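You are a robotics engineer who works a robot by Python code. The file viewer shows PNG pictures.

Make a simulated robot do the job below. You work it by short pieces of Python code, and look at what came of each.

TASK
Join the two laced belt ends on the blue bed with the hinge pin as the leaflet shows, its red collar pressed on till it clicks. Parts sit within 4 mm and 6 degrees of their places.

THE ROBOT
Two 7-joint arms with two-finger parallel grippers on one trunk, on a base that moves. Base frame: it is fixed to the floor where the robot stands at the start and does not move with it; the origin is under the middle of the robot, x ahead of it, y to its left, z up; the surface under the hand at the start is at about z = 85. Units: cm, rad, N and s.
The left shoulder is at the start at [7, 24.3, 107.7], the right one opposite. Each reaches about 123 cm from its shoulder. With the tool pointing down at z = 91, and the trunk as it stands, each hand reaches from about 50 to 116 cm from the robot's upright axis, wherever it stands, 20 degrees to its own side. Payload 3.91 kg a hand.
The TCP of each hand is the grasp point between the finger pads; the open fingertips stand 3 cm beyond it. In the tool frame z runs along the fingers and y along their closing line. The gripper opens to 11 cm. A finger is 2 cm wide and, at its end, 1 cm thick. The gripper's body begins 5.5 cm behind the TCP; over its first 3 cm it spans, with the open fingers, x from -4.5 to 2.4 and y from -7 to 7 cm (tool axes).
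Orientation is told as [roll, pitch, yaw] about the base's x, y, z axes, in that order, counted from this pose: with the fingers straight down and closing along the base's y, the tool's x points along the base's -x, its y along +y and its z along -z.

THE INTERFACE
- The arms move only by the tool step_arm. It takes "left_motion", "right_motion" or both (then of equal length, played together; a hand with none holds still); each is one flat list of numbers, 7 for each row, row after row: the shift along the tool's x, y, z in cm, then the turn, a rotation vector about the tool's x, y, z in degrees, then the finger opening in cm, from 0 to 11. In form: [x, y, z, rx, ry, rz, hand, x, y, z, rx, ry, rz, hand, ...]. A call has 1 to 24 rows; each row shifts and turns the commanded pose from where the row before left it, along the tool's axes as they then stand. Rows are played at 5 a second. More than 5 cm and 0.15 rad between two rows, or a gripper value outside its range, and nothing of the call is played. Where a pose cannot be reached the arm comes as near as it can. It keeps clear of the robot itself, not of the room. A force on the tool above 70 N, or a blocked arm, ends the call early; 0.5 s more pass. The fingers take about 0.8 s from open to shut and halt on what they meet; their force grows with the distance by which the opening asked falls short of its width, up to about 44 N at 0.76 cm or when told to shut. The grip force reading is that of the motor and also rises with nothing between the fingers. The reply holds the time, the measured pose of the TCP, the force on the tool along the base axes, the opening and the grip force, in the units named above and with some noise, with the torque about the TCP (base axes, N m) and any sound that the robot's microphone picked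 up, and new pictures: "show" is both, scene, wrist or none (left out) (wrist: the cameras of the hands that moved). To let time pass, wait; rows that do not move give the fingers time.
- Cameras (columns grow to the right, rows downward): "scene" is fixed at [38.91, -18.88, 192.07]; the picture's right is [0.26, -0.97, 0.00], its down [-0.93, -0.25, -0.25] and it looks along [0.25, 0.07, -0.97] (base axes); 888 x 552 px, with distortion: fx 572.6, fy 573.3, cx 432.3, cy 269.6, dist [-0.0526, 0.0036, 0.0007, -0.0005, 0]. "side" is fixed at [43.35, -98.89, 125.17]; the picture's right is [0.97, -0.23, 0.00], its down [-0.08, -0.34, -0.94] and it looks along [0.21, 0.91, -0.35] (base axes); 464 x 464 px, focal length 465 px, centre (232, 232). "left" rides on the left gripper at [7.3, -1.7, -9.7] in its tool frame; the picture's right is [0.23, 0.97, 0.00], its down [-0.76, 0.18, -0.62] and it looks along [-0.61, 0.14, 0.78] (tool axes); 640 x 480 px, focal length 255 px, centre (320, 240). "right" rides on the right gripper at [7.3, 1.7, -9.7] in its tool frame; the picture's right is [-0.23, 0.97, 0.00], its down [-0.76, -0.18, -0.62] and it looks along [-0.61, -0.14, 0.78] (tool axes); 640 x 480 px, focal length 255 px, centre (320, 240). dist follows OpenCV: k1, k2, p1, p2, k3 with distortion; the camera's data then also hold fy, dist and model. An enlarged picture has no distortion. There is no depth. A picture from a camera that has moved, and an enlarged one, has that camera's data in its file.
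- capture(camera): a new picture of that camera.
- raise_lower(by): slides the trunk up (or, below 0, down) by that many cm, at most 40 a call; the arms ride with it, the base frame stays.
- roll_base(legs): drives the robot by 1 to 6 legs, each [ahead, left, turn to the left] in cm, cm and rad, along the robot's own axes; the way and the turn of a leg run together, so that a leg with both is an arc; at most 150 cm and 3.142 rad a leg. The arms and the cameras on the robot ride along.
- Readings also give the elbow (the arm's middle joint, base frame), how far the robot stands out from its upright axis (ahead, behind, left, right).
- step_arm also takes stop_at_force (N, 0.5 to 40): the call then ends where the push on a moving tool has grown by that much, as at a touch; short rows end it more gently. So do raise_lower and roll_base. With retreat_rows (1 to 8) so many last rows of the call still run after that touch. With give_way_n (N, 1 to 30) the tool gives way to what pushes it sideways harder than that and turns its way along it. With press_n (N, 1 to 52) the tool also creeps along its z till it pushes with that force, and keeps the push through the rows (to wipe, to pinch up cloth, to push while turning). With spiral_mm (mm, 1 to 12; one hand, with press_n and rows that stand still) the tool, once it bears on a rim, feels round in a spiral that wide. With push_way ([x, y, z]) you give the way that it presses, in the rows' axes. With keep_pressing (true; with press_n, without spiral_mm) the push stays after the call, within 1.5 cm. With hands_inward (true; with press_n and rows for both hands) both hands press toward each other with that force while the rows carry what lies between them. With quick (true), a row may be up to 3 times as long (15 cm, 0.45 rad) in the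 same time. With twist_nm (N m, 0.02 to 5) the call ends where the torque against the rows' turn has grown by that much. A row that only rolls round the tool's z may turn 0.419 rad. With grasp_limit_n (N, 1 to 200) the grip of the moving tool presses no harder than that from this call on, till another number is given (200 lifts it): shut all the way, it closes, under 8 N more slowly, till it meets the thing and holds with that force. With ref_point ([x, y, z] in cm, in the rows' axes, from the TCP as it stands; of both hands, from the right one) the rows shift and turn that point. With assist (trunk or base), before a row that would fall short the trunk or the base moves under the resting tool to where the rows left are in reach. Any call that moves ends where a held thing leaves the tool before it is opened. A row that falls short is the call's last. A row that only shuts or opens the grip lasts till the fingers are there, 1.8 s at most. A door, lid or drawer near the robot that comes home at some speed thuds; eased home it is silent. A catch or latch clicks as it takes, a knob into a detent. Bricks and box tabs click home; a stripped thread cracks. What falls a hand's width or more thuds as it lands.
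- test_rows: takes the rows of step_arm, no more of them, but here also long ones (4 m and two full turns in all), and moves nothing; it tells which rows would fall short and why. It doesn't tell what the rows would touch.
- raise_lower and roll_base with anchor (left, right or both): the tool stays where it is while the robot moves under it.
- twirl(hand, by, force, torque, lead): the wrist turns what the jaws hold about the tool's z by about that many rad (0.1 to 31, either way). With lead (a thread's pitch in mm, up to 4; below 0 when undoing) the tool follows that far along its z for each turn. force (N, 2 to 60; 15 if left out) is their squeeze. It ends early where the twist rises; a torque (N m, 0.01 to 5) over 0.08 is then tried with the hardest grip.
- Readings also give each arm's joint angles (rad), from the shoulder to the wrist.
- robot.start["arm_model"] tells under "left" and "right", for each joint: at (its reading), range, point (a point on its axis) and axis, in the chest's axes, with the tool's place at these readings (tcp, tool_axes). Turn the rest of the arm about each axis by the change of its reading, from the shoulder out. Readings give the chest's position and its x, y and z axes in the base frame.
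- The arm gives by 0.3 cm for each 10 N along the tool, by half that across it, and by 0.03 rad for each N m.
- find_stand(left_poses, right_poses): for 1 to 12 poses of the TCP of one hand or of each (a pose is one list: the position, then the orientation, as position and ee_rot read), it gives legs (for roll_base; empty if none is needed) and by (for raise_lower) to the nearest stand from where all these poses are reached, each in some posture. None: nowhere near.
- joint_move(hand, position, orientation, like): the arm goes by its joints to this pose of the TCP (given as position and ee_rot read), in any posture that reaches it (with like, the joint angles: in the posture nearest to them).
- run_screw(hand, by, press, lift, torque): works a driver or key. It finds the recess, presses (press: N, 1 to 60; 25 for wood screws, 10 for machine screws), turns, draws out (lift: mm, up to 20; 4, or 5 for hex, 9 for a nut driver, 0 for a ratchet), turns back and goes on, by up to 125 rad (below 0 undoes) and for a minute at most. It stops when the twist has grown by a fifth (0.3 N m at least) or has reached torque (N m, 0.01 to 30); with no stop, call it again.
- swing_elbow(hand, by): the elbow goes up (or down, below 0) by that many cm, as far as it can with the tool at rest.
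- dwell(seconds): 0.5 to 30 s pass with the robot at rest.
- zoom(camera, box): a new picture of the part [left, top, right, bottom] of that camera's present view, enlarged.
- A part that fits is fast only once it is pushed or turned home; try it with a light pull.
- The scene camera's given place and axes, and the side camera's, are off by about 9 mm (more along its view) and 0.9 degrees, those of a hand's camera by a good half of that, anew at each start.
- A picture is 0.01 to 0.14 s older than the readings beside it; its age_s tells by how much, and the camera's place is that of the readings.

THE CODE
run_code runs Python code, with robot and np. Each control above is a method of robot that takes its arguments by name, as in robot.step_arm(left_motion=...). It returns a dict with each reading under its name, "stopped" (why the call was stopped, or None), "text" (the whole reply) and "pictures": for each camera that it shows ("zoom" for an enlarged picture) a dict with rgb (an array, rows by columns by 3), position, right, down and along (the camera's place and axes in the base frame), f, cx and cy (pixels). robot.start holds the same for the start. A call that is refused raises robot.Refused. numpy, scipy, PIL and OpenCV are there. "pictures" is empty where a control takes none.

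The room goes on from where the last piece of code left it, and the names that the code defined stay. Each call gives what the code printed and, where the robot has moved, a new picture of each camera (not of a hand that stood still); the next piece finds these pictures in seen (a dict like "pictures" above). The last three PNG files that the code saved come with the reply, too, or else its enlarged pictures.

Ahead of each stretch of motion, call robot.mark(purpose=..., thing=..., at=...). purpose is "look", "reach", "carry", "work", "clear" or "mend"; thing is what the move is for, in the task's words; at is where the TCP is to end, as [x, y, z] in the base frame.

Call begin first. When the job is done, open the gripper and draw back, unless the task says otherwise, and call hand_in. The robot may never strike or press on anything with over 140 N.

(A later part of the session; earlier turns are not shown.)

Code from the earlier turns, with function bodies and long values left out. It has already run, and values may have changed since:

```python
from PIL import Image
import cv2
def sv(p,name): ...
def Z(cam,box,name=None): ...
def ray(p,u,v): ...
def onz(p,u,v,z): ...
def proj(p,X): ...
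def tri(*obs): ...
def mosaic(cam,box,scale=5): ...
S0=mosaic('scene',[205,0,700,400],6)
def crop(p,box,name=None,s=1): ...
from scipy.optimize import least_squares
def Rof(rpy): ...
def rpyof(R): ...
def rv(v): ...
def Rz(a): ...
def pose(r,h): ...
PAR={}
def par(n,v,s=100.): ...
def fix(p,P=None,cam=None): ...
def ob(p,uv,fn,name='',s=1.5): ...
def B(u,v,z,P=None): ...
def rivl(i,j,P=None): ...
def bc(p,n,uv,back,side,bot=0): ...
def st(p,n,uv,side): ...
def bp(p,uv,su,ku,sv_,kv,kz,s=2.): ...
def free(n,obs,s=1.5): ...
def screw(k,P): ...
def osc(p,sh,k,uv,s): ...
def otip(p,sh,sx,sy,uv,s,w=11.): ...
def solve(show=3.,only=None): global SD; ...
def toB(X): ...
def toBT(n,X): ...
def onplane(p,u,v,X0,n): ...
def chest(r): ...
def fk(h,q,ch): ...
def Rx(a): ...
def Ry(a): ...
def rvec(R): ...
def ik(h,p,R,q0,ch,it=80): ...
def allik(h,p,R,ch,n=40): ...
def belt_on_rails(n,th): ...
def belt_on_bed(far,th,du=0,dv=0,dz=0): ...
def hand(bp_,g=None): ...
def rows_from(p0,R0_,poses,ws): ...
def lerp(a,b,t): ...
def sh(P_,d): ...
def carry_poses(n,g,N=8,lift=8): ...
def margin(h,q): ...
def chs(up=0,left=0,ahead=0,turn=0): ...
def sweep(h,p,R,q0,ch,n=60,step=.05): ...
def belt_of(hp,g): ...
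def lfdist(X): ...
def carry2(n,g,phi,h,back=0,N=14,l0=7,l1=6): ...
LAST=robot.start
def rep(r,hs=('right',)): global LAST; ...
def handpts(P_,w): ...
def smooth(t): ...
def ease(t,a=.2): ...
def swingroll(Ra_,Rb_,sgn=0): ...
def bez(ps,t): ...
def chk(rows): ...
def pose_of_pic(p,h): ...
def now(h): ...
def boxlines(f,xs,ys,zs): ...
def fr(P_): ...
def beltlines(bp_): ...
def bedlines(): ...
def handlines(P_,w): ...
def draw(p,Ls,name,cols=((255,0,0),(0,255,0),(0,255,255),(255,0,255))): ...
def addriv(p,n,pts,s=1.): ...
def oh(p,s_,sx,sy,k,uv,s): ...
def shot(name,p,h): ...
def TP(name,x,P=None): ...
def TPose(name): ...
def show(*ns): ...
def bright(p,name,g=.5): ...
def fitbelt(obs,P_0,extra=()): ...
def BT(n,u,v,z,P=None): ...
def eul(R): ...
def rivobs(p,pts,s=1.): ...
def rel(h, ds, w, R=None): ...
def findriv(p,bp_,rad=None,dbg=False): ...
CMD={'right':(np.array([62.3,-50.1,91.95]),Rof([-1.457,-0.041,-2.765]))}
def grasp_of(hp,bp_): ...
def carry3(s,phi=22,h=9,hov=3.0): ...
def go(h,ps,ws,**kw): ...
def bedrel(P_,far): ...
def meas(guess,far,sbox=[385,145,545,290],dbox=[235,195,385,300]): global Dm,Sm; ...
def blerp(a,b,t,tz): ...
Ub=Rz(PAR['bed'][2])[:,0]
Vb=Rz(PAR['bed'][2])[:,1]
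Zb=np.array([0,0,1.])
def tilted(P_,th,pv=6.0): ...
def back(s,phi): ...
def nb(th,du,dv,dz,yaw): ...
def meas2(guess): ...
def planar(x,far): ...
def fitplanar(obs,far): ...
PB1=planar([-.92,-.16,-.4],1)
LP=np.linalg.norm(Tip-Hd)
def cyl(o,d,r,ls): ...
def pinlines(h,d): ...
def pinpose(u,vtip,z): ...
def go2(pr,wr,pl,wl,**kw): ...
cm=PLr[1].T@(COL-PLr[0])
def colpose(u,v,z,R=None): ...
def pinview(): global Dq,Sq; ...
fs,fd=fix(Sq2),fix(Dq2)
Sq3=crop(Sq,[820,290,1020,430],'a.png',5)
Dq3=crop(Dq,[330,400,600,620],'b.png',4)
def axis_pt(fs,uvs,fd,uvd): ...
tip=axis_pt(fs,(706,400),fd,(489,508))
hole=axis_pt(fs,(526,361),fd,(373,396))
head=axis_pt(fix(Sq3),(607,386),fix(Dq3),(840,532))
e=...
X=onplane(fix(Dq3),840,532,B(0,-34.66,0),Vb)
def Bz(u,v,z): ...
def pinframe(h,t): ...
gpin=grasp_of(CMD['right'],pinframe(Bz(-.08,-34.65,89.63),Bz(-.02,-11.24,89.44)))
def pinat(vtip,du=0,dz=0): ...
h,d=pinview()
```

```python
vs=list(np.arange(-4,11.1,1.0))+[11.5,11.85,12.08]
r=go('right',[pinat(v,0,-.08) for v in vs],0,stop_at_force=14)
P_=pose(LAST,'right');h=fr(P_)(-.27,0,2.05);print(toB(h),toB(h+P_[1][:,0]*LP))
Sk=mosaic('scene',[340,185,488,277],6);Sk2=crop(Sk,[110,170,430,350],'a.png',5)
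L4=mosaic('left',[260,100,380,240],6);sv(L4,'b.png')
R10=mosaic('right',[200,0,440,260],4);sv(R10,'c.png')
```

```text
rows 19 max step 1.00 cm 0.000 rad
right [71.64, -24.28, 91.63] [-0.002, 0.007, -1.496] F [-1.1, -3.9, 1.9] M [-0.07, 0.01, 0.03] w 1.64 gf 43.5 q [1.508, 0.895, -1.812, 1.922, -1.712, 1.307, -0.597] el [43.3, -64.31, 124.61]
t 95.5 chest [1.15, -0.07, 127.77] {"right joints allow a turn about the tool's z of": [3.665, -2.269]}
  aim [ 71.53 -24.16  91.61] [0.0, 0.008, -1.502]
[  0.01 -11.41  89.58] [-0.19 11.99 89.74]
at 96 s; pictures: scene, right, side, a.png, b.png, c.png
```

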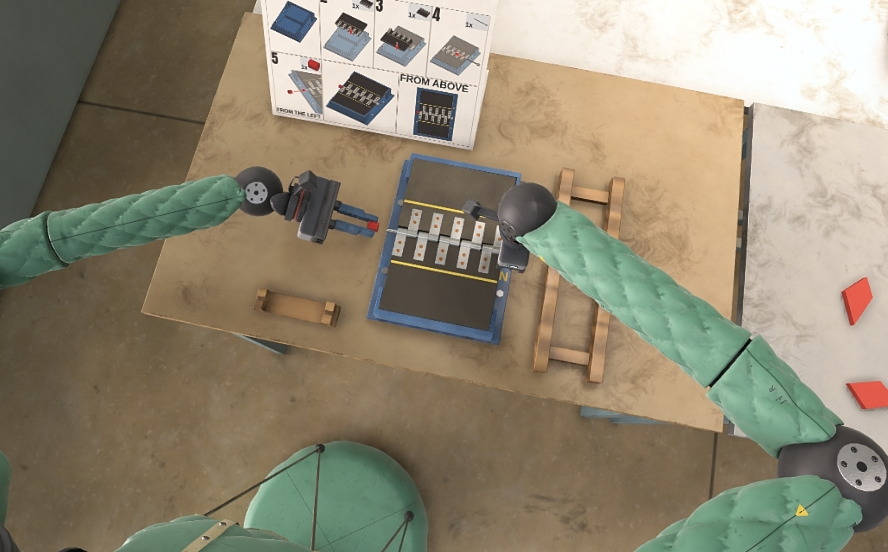

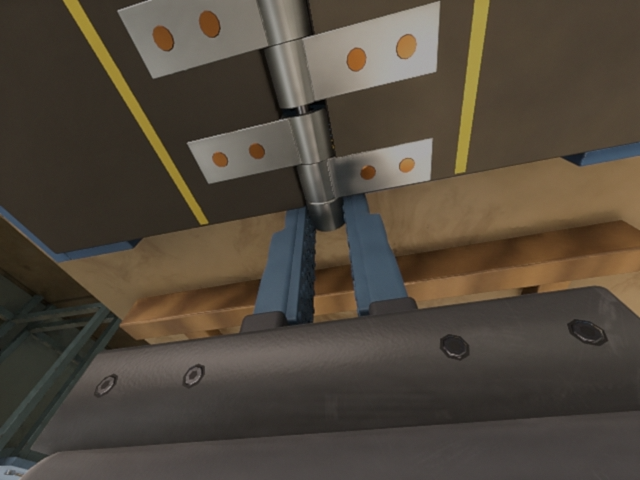

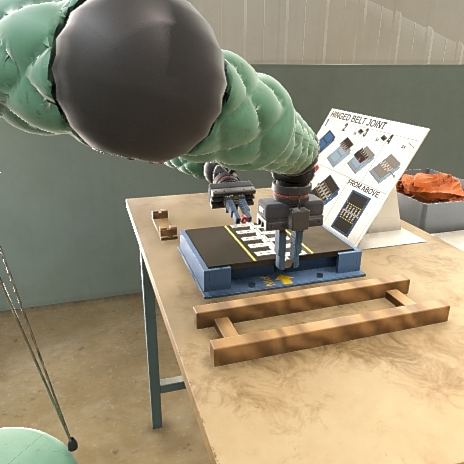

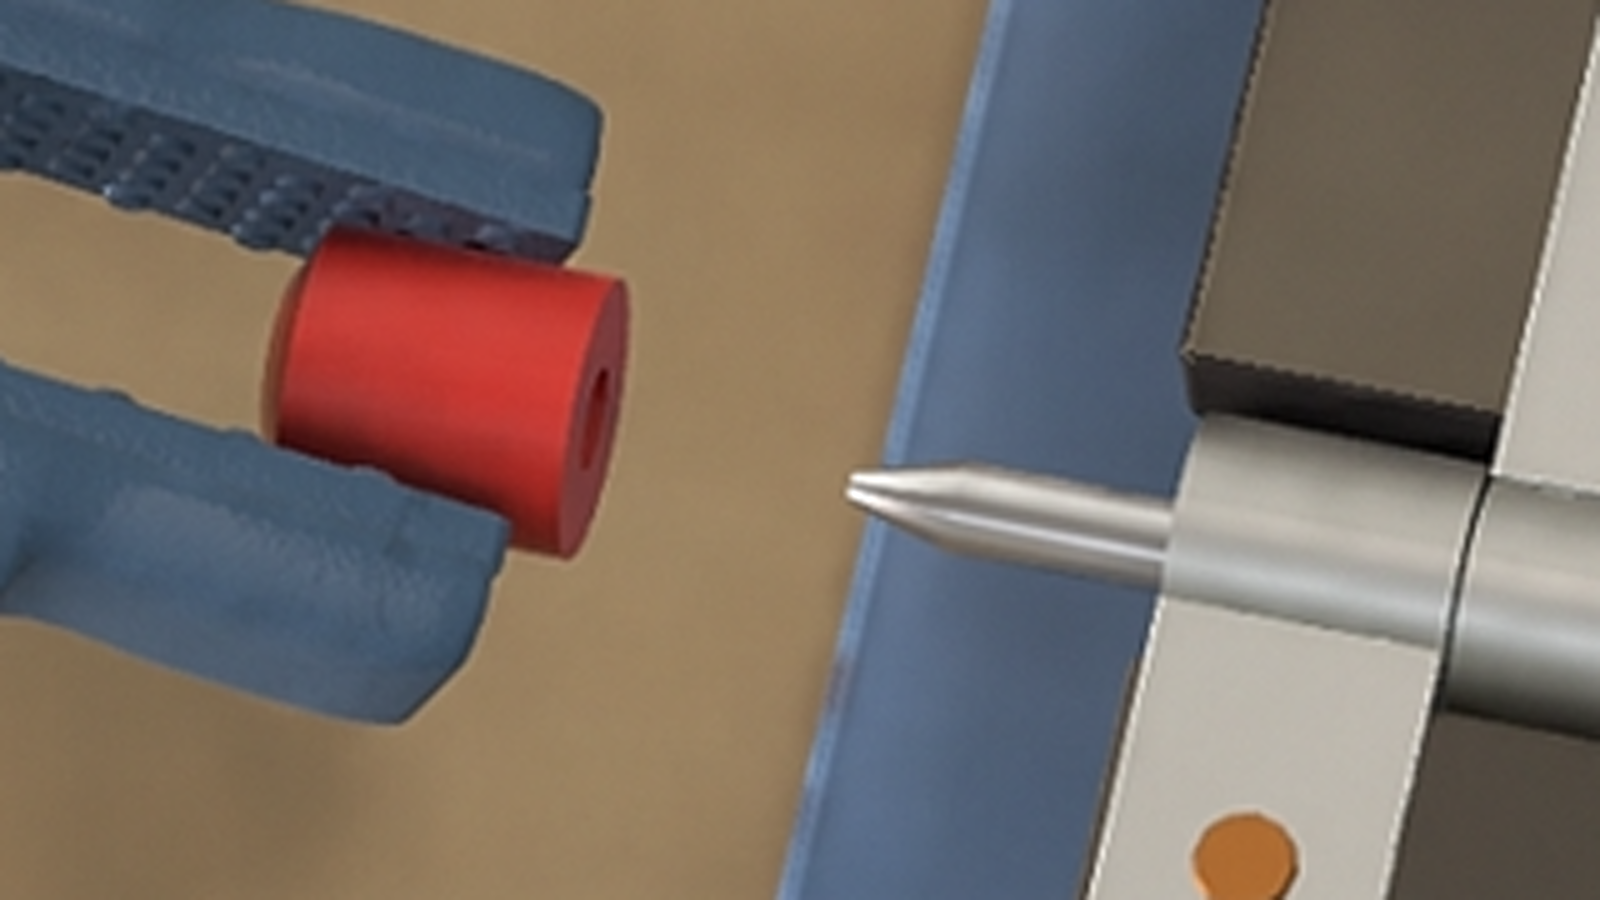

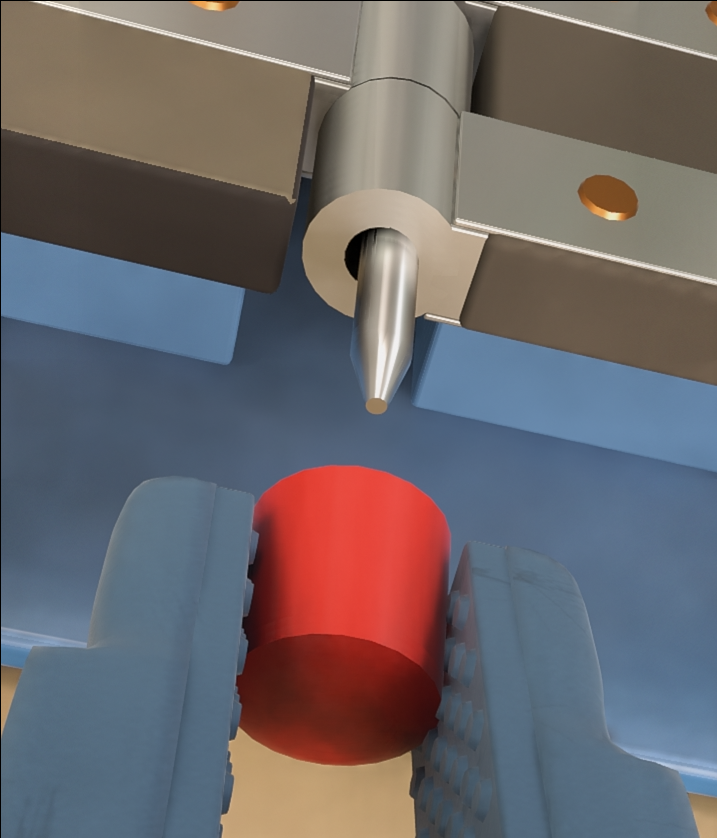

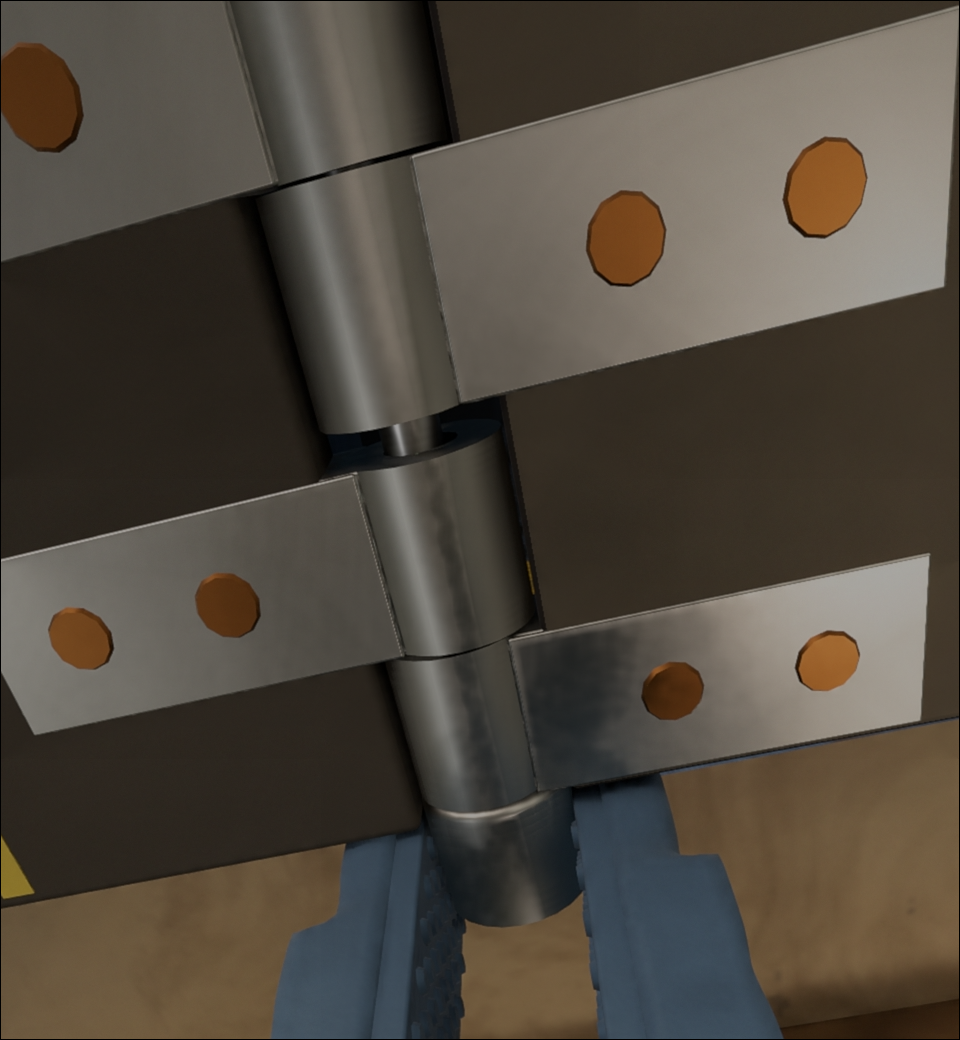

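```python
fs,fl=fix(Sk2),fix(L4)
tip,e=tri((fs,847,488),(fl,376,406));print('tip',toB(tip),e)
mo,e=tri((fs,596,417),(fl,352,537));print('mouth',toB(mo),e)
def circfit(obs,x0):
    # collar: mouth centre + axis tilt from rim points
    def f(x):
        c=B(*x[:3]);d=Rz(PAR['bed'][2])@np.array([x[3],1,x[4]]);d/=np.linalg.norm(d);out=[]
        for q,l,r_,pts in obs:
            a=np.cross(d,Zb);a/=np.linalg.norm(a);b=np.cross(d,a);t=np.linspace(0,2*np.pi,1500)[:,None]
            P=proj(q,c+d*(l*x[5])+r_*(a*np.cos(t)+b*np.sin(t)));sc=np.linalg.norm(c-q['position'])/q['f']
            for p in pts:
                dd=np.linalg.norm(P-p,axis=1);k=dd.argmin();tn=P[(k+1)%1499]-P[k-1 if k else -2];tn/=np.linalg.norm(tn);out.append(sc*((p-P[k])[0]*tn[1]-(p-P[k])[1]*tn[0]))
        return np.array(out)
    o=least_squares(f,x0,diff_step=None,x_scale=.1,jac='3-point');return o.x,np.abs(o.fun).max()
A_=lambda *p:np.array(p,float)
x,e=circfit([(fs,0,.9,A_((618,279),(629,330),(620,420),(596,510),(567,558),(561,490),(572,405),(595,322))),(fs,1,.9,A_((333,229),(305,280),(286,350),(277,425))),
 (fl,0,.9,A_((345,465),(290,478),(262,500),(400,477),(437,505),(450,535))),(fl,1,.9,A_((320,634),(270,643),(240,665),(385,647),(425,675),(440,705),(355,765),(290,755),(250,732),(410,752)))],[0,13.6,.6,0,0,1.8])
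print(x.round(3).tolist(),e,'mouth z',x[2]+PAR['zp'][0])
print('tip from scene at z 89.55',toB(onz(fs,847,488,89.55)),'collar by reading',toB(fr(pose(LAST,'left'))(*cm)))
```

```text
tip [-0.19 11.98 89.73] [0.01 0.01]
mouth [-0.07 13.62 89.73] [0.01 0.01]
[-0.064, 13.637, 0.751, 0.001, -0.018, 1.775] 0.05106393281263395 mouth z 89.70363990261723
tip from scene at z 89.55 [-0.14 12.01 89.55] collar by reading [-0.12 13.64 89.46]
at 96 s; pictures: none, as the robot has not moved
```

```python
c=CMD['left'];C0=sh(c,-Ub*.12+Zb*.02)
robot.mark(purpose='work',thing='red collar',at=[float(x) for x in C0[0]-Vb*3.1])
r=go('left',[sh(C0,-Vb*a) for a in(.4,.9,1.3,1.6,1.9,2.2,2.5,2.8,3.05)],0,stop_at_force=10);rep(r,('right',))
print([l for l in r['text'].split('\n') if 'sound' in l or 'click' in l or 'hear' in l])
def colview():
    global Sk,Sk2,L4
    Sk=mosaic('scene',[340,185,488,277],6);Sk2=crop(Sk,[110,170,430,350],'a.png',5)
    L4=mosaic('left',[260,100,380,240],6);sv(L4,'b.png')
    print('collar by reading',toB(fr(pose(LAST,'left'))(*cm)),'head',toB(fr(pose(LAST,'right'))(-.27,0,2.05)))
colview()
```

```text
rows 9 max step 0.50 cm 0.000 rad
left [69.67, 0.86, 90.36] [-0.014, 1.224, 1.62] F [0.7, -0.8, -0.7] M [0.0, 0.02, -0.01] w 1.67 gf 44.1 q [0.948, 0.789, -1.363, 1.862, 2.115, -0.496, 1.995] el [40.6, 60.21, 104.42]
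t 97.8 chest [1.26, -0.19, 127.61] {"left joints allow a turn about the tool's z of": [5.061, -1.571]}
  aim [69.79  0.73 90.3 ] [0.0, 1.222, 1.637]
right [71.64, -24.24, 91.62] [-0.004, 0.007, -1.496] F [-2.2, -2.3, 1.8] M [-0.04, 0.04, -0.11] w 1.64 gf 43.8 q [1.52, 0.894, -1.826, 1.923, -1.707, 1.3, -0.595] el [43.36, -64.32, 124.9]
t 97.8 chest [1.26, -0.19, 127.61] {"left joints allow a turn about the tool's z of": [5.061, -1.571]}
[]
collar by reading [-0.3  10.69 89.66] head [  0.   -11.37  89.57]
at 98 s; pictures: scene, left, side, a.png, b.png
```

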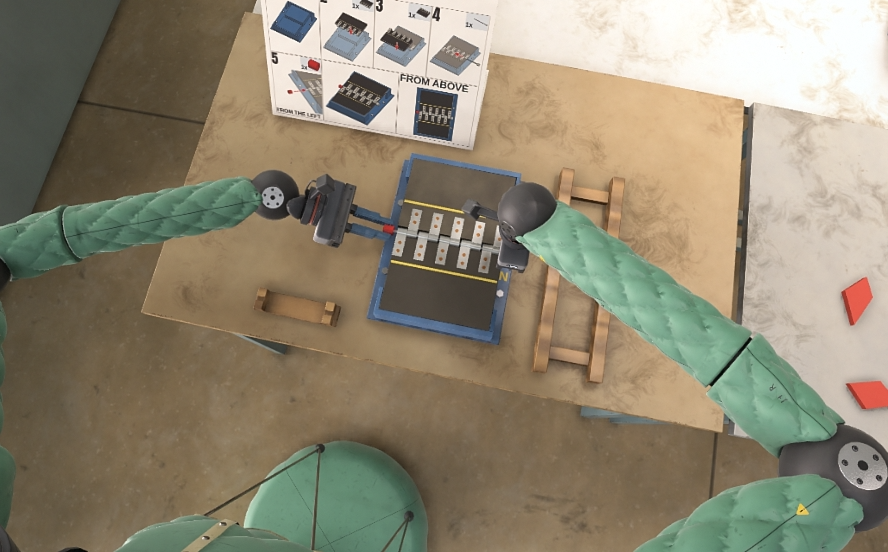

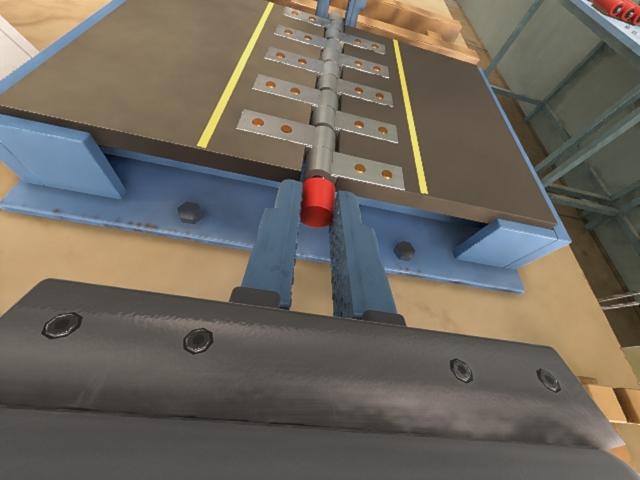

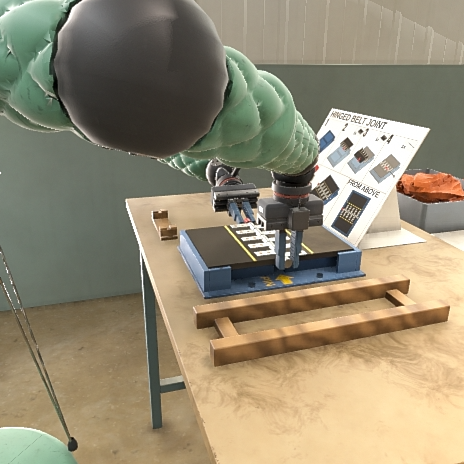

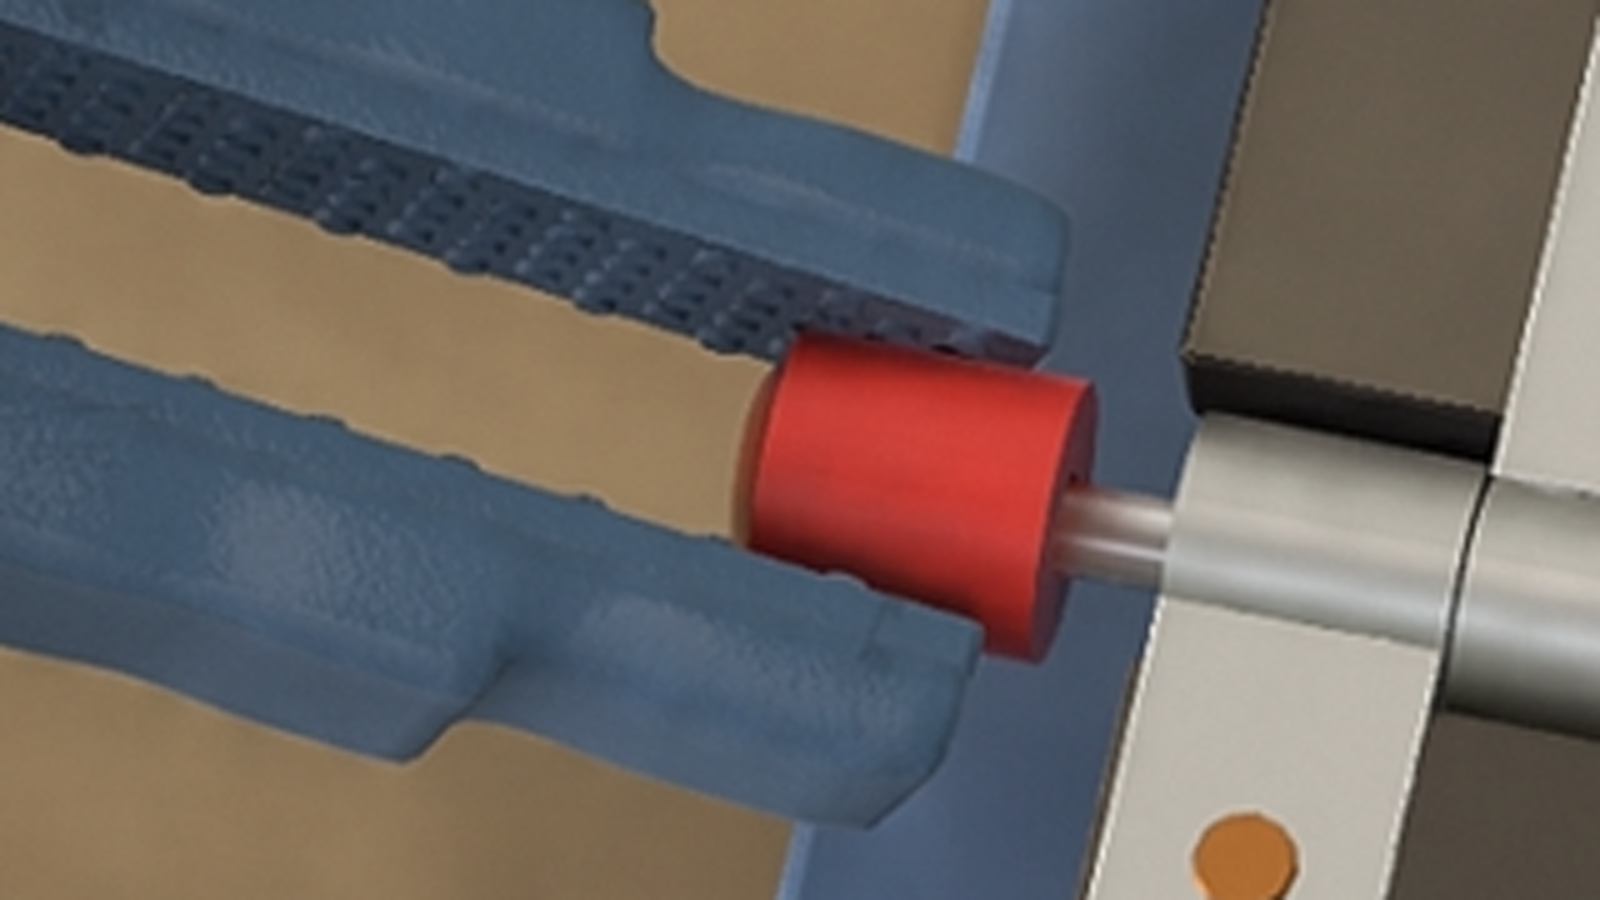

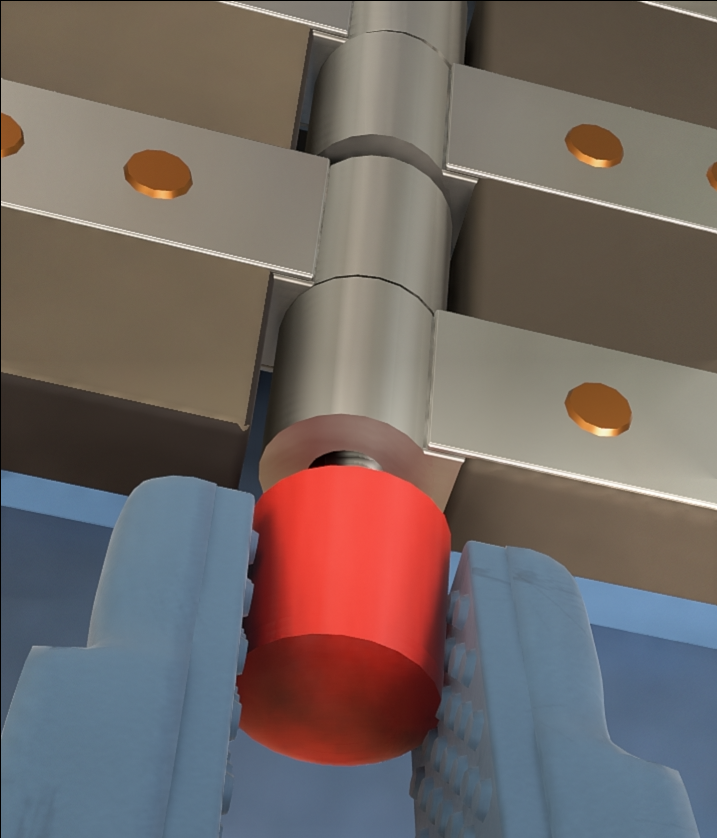

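```python
cl,cr=CMD['left'],CMD['right']
al=[.15,.3,.45,.6,.75,.9,.9];ar=[0,.06,.13,.2,.27,.33,.33]
r=go2([sh(cr,Vb*a) for a in ar],0,[sh(cl,-Vb*a) for a in al],0,stop_at_force=38)
print(r['text'])
colview()
```

```text
rows 7 max step 0.07 cm 0.000 rad
rows 7 max step 0.15 cm 0.000 rad
right [71.62, -24.26, 91.66] [-0.002, 0.0, -1.498] F [3.9, -17.0, 0.3] M [-0.2, -0.06, -0.12] w 1.64 gf 43.9 q [1.52, 0.894, -1.826, 1.927, -1.712, 1.304, -0.586] el [43.4, -64.16, 125.02]
left [69.83, 0.56, 90.42] [-0.014, 1.219, 1.621] F [-2.2, 14.8, -0.1] M [0.12, -0.01, -0.04] w 1.67 gf 43.8 q [0.955, 0.785, -1.37, 1.864, 2.105, -0.492, 2.009] el [40.89, 60.02, 104.66]
t 99.4 chest [1.21, -0.1, 127.61] {"left joints allow a turn about the tool's z of": [5.061, -1.571], "right joints allow a turn about the tool's z of": [3.665, -2.269], 'heard': 'snap'}
  aim right [ 71.51 -23.83  91.61] [0.0, 0.008, -1.502]
  aim left [69.85 -0.17 90.3 ] [0.0, 1.222, 1.637]
time_s: 99.4
left_position: [69.83, 0.56, 90.42]
left_ee_rot: [-0.014, 1.219, 1.621]
left_wrist_force: [-2.2, 14.8, -0.1]
left_moment: [0.12, -0.01, -0.04]
left_width: 1.67
left_gripper_force: 43.8
left_joint angles: [0.955, 0.785, -1.37, 1.864, 2.105, -0.492, 2.009]
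left_elbow: [40.89, 60.02, 104.66]
right_position: [71.62, -24.26, 91.66]
right_ee_rot: [-0.002, 0.0, -1.498]
right_wrist_force: [3.9, -17.0, 0.3]
right_moment: [-0.2, -0.06, -0.12]
right_width: 1.64
right_gripper_force: 43.9
right_joint angles: [1.52, 0.894, -1.826, 1.927, -1.712, 1.304, -0.586]
right_elbow: [43.4, -64.16, 125.02]
left joints allow a turn about the tool's z of: [5.061, -1.571]
right joints allow a turn about the tool's z of: [3.665, -2.269]
trunk travel left (down, up): [-72.2, 21.8]
robot x, y, heading: [-0.07, -0.38, -0.004]
stands out: [77.7, 27.0, 68.6, 73.2]
chest position: [1.21, -0.1, 127.61]
chest axes: [[1.0, 0.0, -0.0096], [0.0, 1.0, 0.0006], [0.0096, -0.0006, 1.0]]
heard: snap
collar by reading [-0.15 10.38 89.71] head [ -0.01 -11.4   89.61]
at 99 s; pictures: scene, side, a.png, b.png
```

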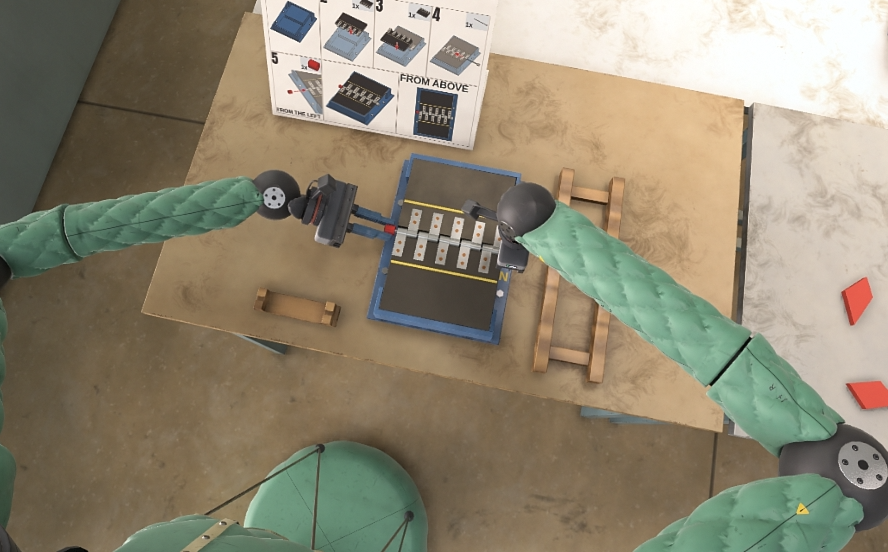

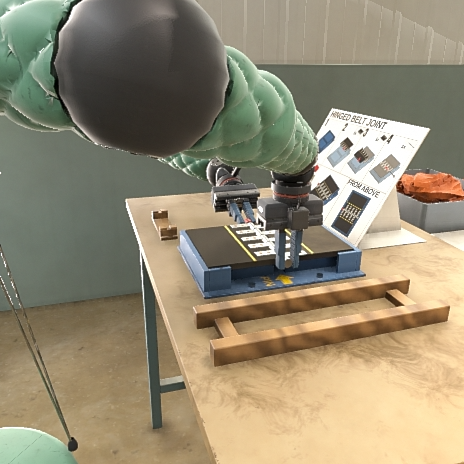

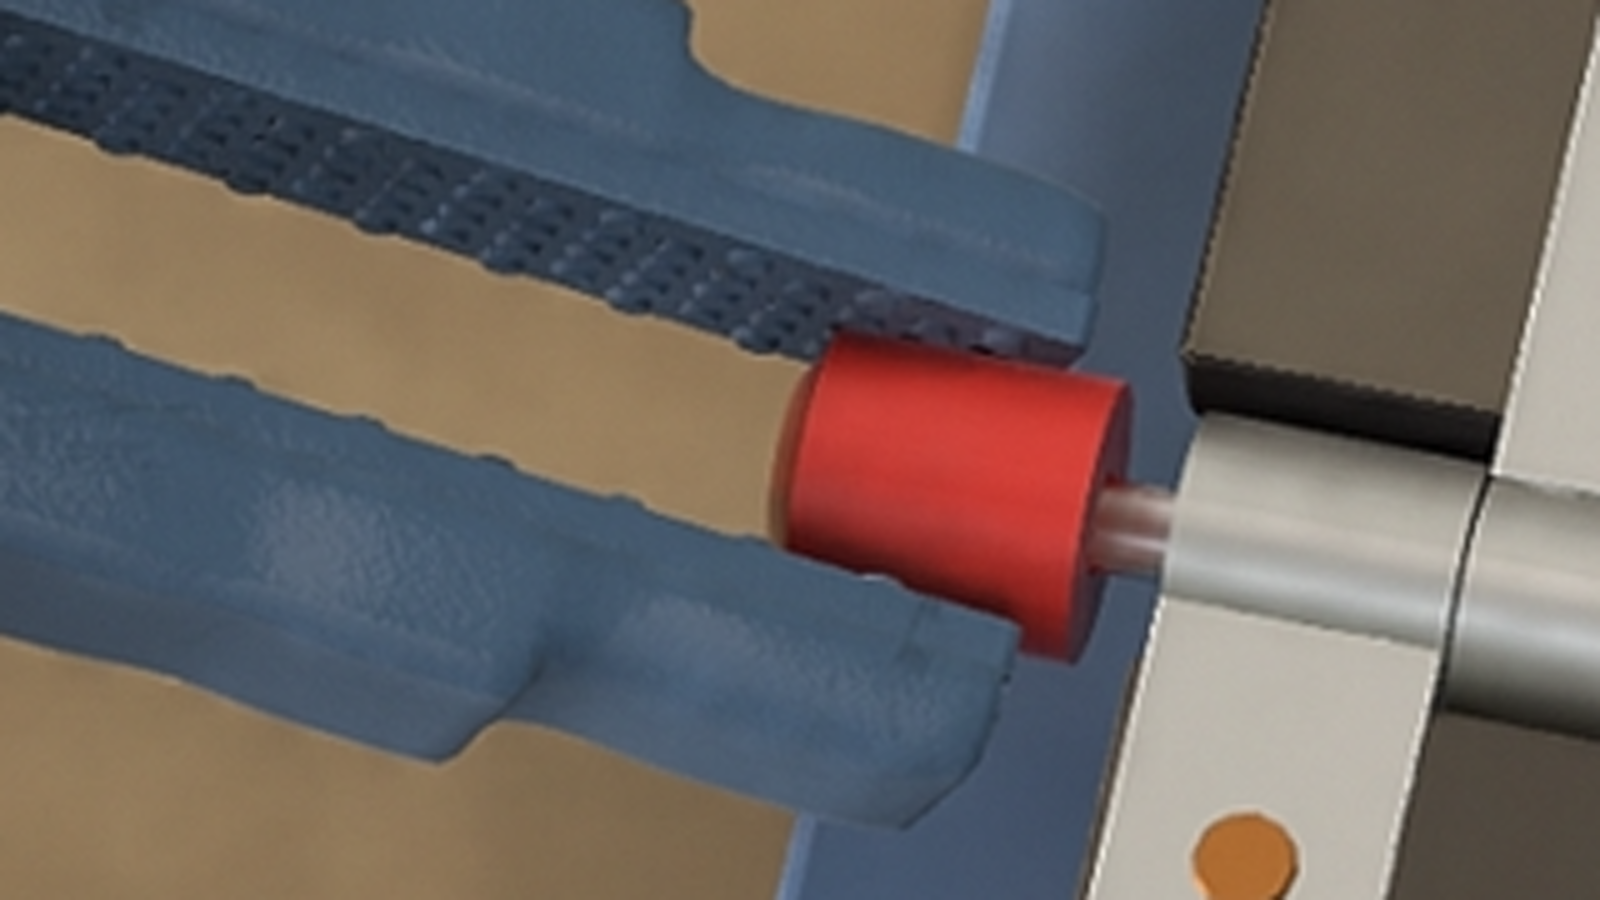

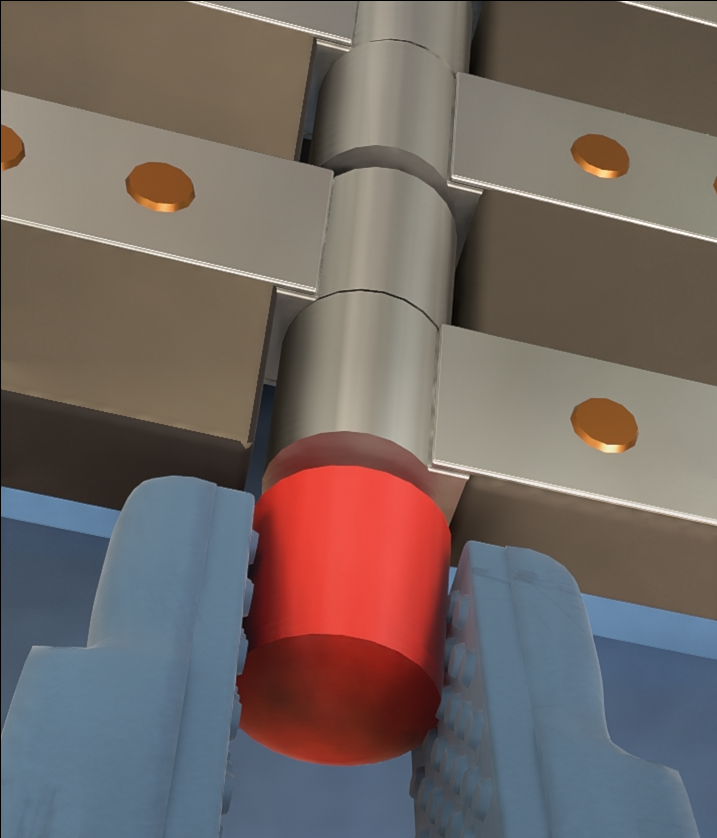

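```python
cl,cr=CMD['left'],CMD['right']
al=[.3,.6,.87,.87,.87];ar=[.18,.36,.45,.45,.45]
r=go2([sh(cr,-Vb*a) for a in ar],0,[sh(cl,Vb*a) for a in al],0)
colview()
```

```text
rows 5 max step 0.18 cm 0.000 rad
rows 5 max step 0.30 cm 0.000 rad
right [71.62, -24.24, 91.66] [-0.003, 0.007, -1.5] F [0.8, 0.5, 1.5] M [-0.15, 0.0, -0.19] w 1.64 gf 44.7 q [1.52, 0.895, -1.824, 1.925, -1.71, 1.302, -0.588] el [43.48, -64.18, 124.93]
left [69.86, 0.6, 90.47] [-0.017, 1.219, 1.619] F [-0.9, -4.1, -1.7] M [0.1, -0.04, -0.02] w 1.67 gf 44.6 q [0.951, 0.785, -1.363, 1.862, 2.108, -0.497, 2.004] el [40.77, 59.86, 104.44]
t 100.5 chest [1.18, -0.12, 127.62] {'left_mean force': [0.23, -3.01, -1.12], 'right_mean force': [1.02, 0.35, 0.99], "left joints allow a turn about the tool's z of": [5.061, -1.571], "right joints allow a turn about the tool's z of": [3.665, -2.269]}
  aim right [ 71.54 -24.28  91.61] [0.0, 0.008, -1.502]
  aim left [69.8  0.7 90.3] [0.0, 1.222, 1.637]
collar by reading [-0.12 10.42 89.76] head [ -0.01 -11.37  89.61]
at 101 s; pictures: scene, side, a.png, b.png
```

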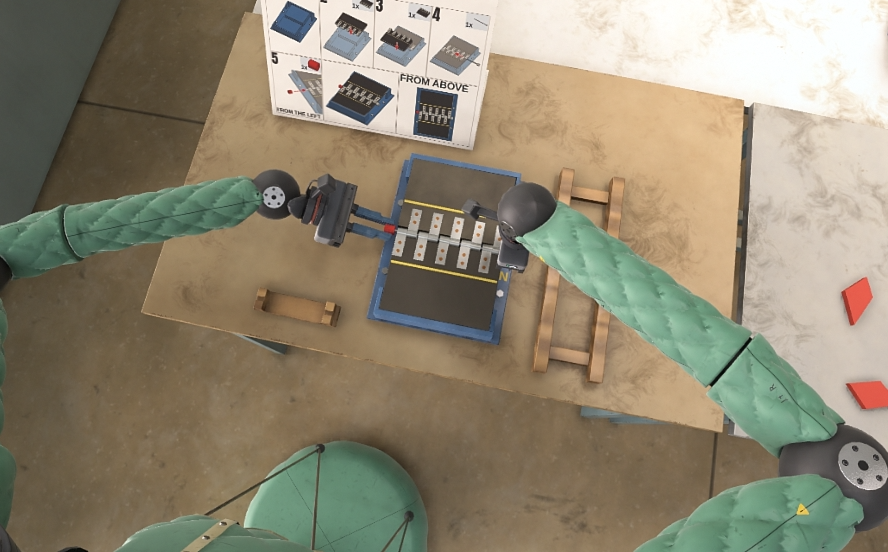

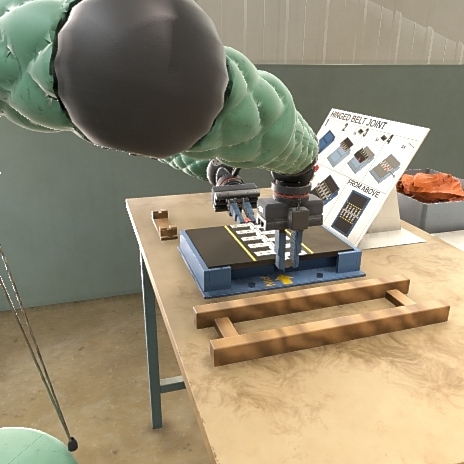

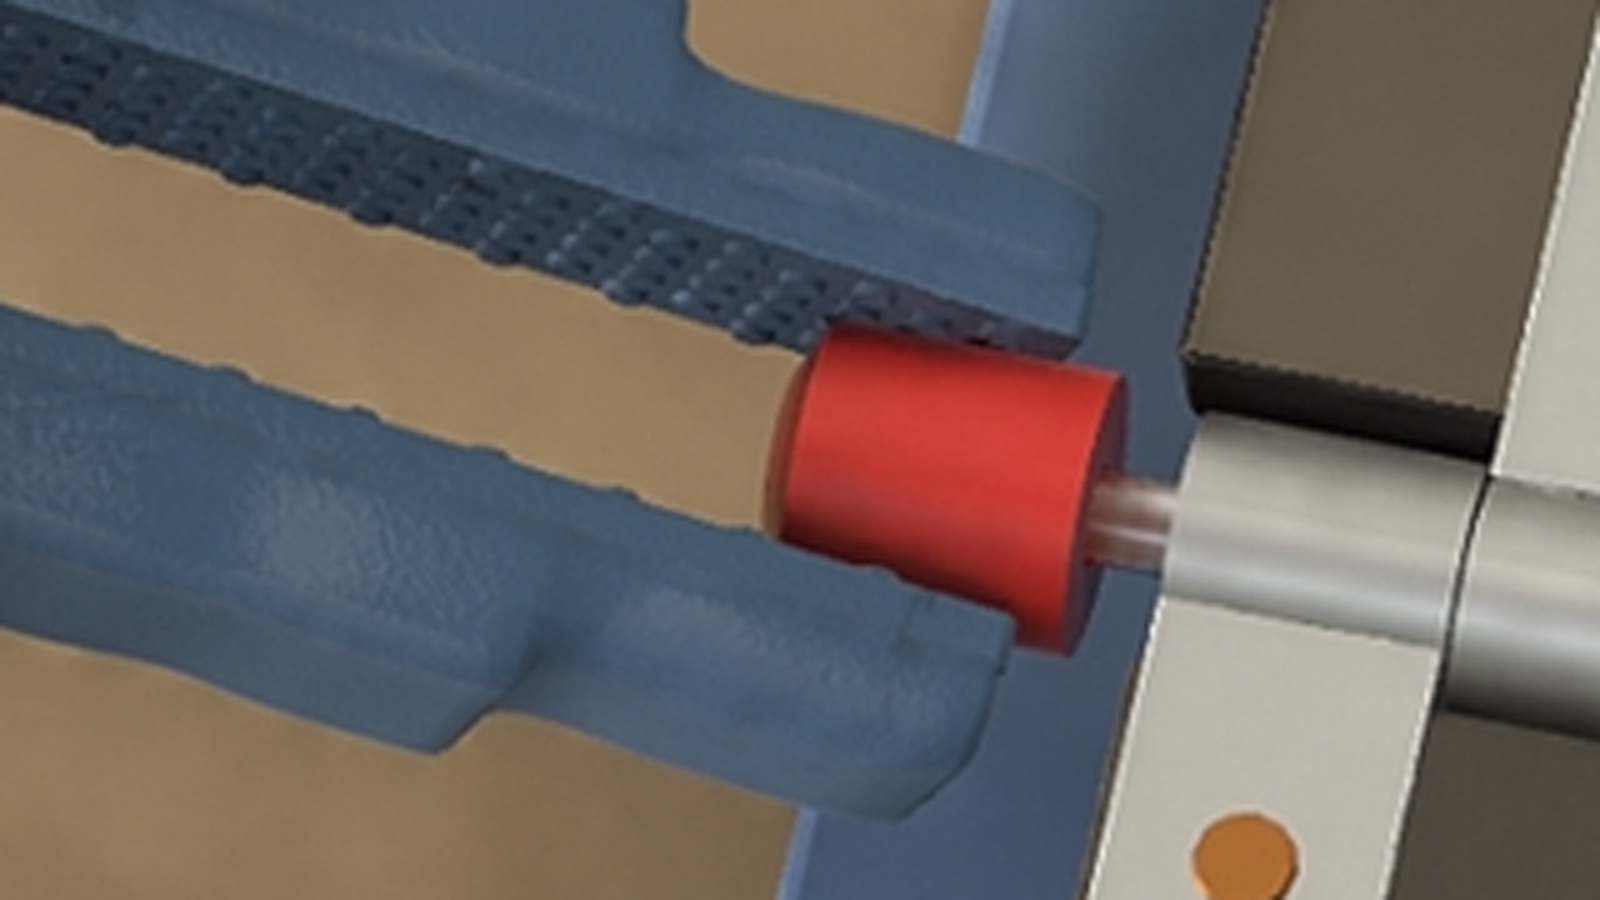

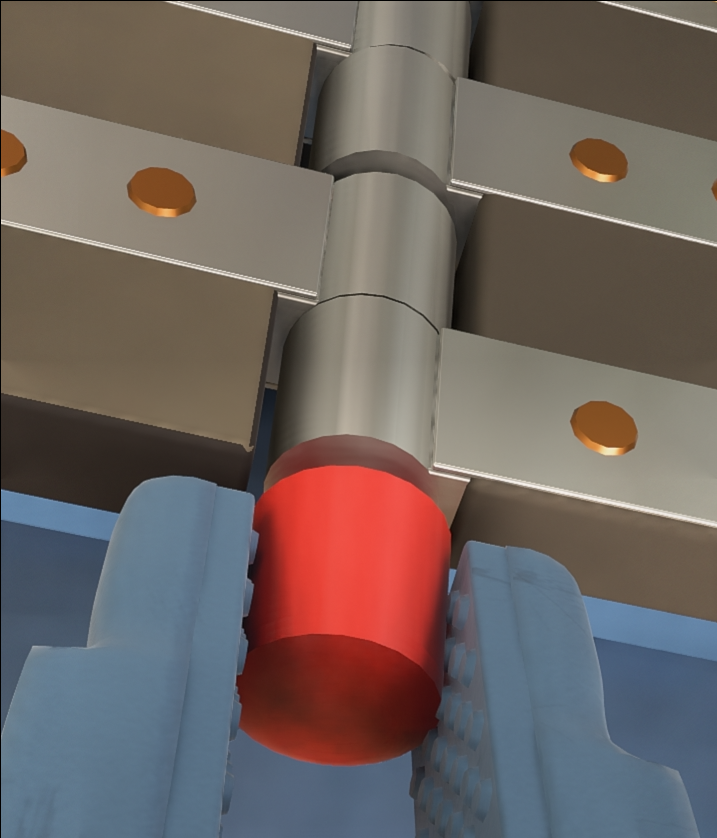

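```python
lx=PAR['lf2']-PAR['lf1'];lx/=np.linalg.norm(lx);lfn=np.cross(PAR['lf3']-PAR['lf1'],lx);lfn/=np.linalg.norm(lfn);ly=np.cross(lx,lfn)
ctr=(PAR['lf4']+PAR['lf6'])/2
def rect(p,ctr,ex,ey,w,h,res):
    xs,ys=np.meshgrid(np.arange(-w/2,w/2,res),np.arange(-h/2,h/2,res));uv=proj(fix(p),ctr+xs[...,None]*ex+ys[...,None]*ey).astype(np.float32)
    return cv2.remap(p['rgb'],uv[...,0],uv[...,1],cv2.INTER_CUBIC)
ly=ly*np.sign(ly[2])
Image.fromarray(rect(S0,ctr,-lx,-ly,9,5,.005)).save('a.png')
fs=fix(Sk2);print('mouth now',toB(onz(fs,1096,513,89.56)),'loop face',toB(onz(fs,1180,535,89.56)))
```

```text
mouth now [ 0.01 10.45 89.56] loop face [-0.03  9.91 89.56]
at 101 s; pictures: a.png
```

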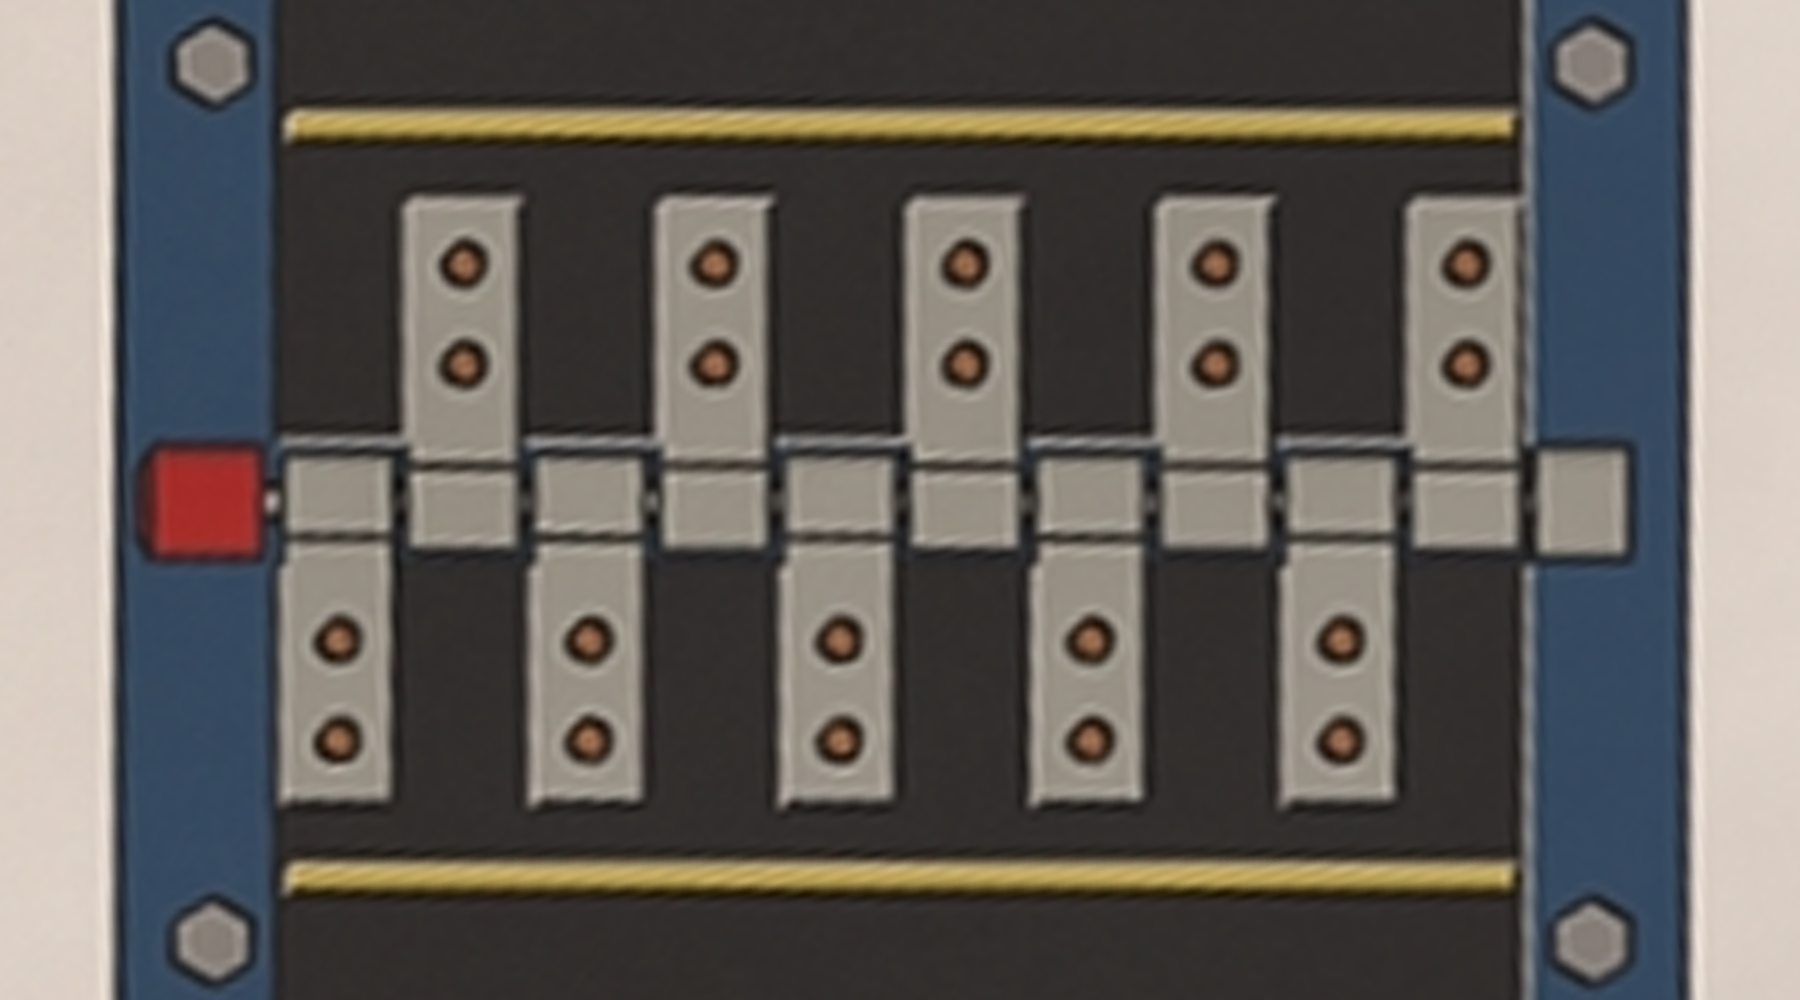

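```python
cl,cr=CMD['left'],CMD['right']
robot.mark(purpose='work',thing='hinge pin',at=[float(x) for x in cr[0]-Vb*.27])
r=go2([sh(cr,-Vb*a) for a in(.13,.27)],0,[sh(cl,-Vb*a) for a in(.22,.4)],0)
colview()
```

```text
rows 2 max step 0.14 cm 0.000 rad
rows 2 max step 0.22 cm 0.000 rad
right [71.43, -24.51, 91.66] [-0.004, 0.009, -1.499] F [1.9, 1.7, -0.9] M [-0.09, -0.02, -0.21] w 1.64 gf 44.3 q [1.518, 0.901, -1.822, 1.927, -1.709, 1.299, -0.593] el [43.45, -64.28, 124.82]
left [69.92, 0.46, 90.39] [-0.015, 1.219, 1.621] F [0.1, -1.4, -0.9] M [0.16, -0.03, -0.02] w 1.67 gf 43.9 q [0.953, 0.78, -1.367, 1.861, 2.105, -0.494, 2.009] el [40.92, 59.71, 104.67]
t 101.4 chest [1.21, -0.09, 127.61] {"left joints allow a turn about the tool's z of": [5.061, -1.571], "right joints allow a turn about the tool's z of": [3.665, -2.269]}
  aim right [ 71.56 -24.55  91.61] [0.0, 0.008, -1.502]
  aim left [69.82  0.3  90.3 ] [0.0, 1.222, 1.637]
collar by reading [-0.07 10.28 89.68] head [ -0.22 -11.62  89.61]
at 101 s; pictures: scene, side, a.png, b.png
```

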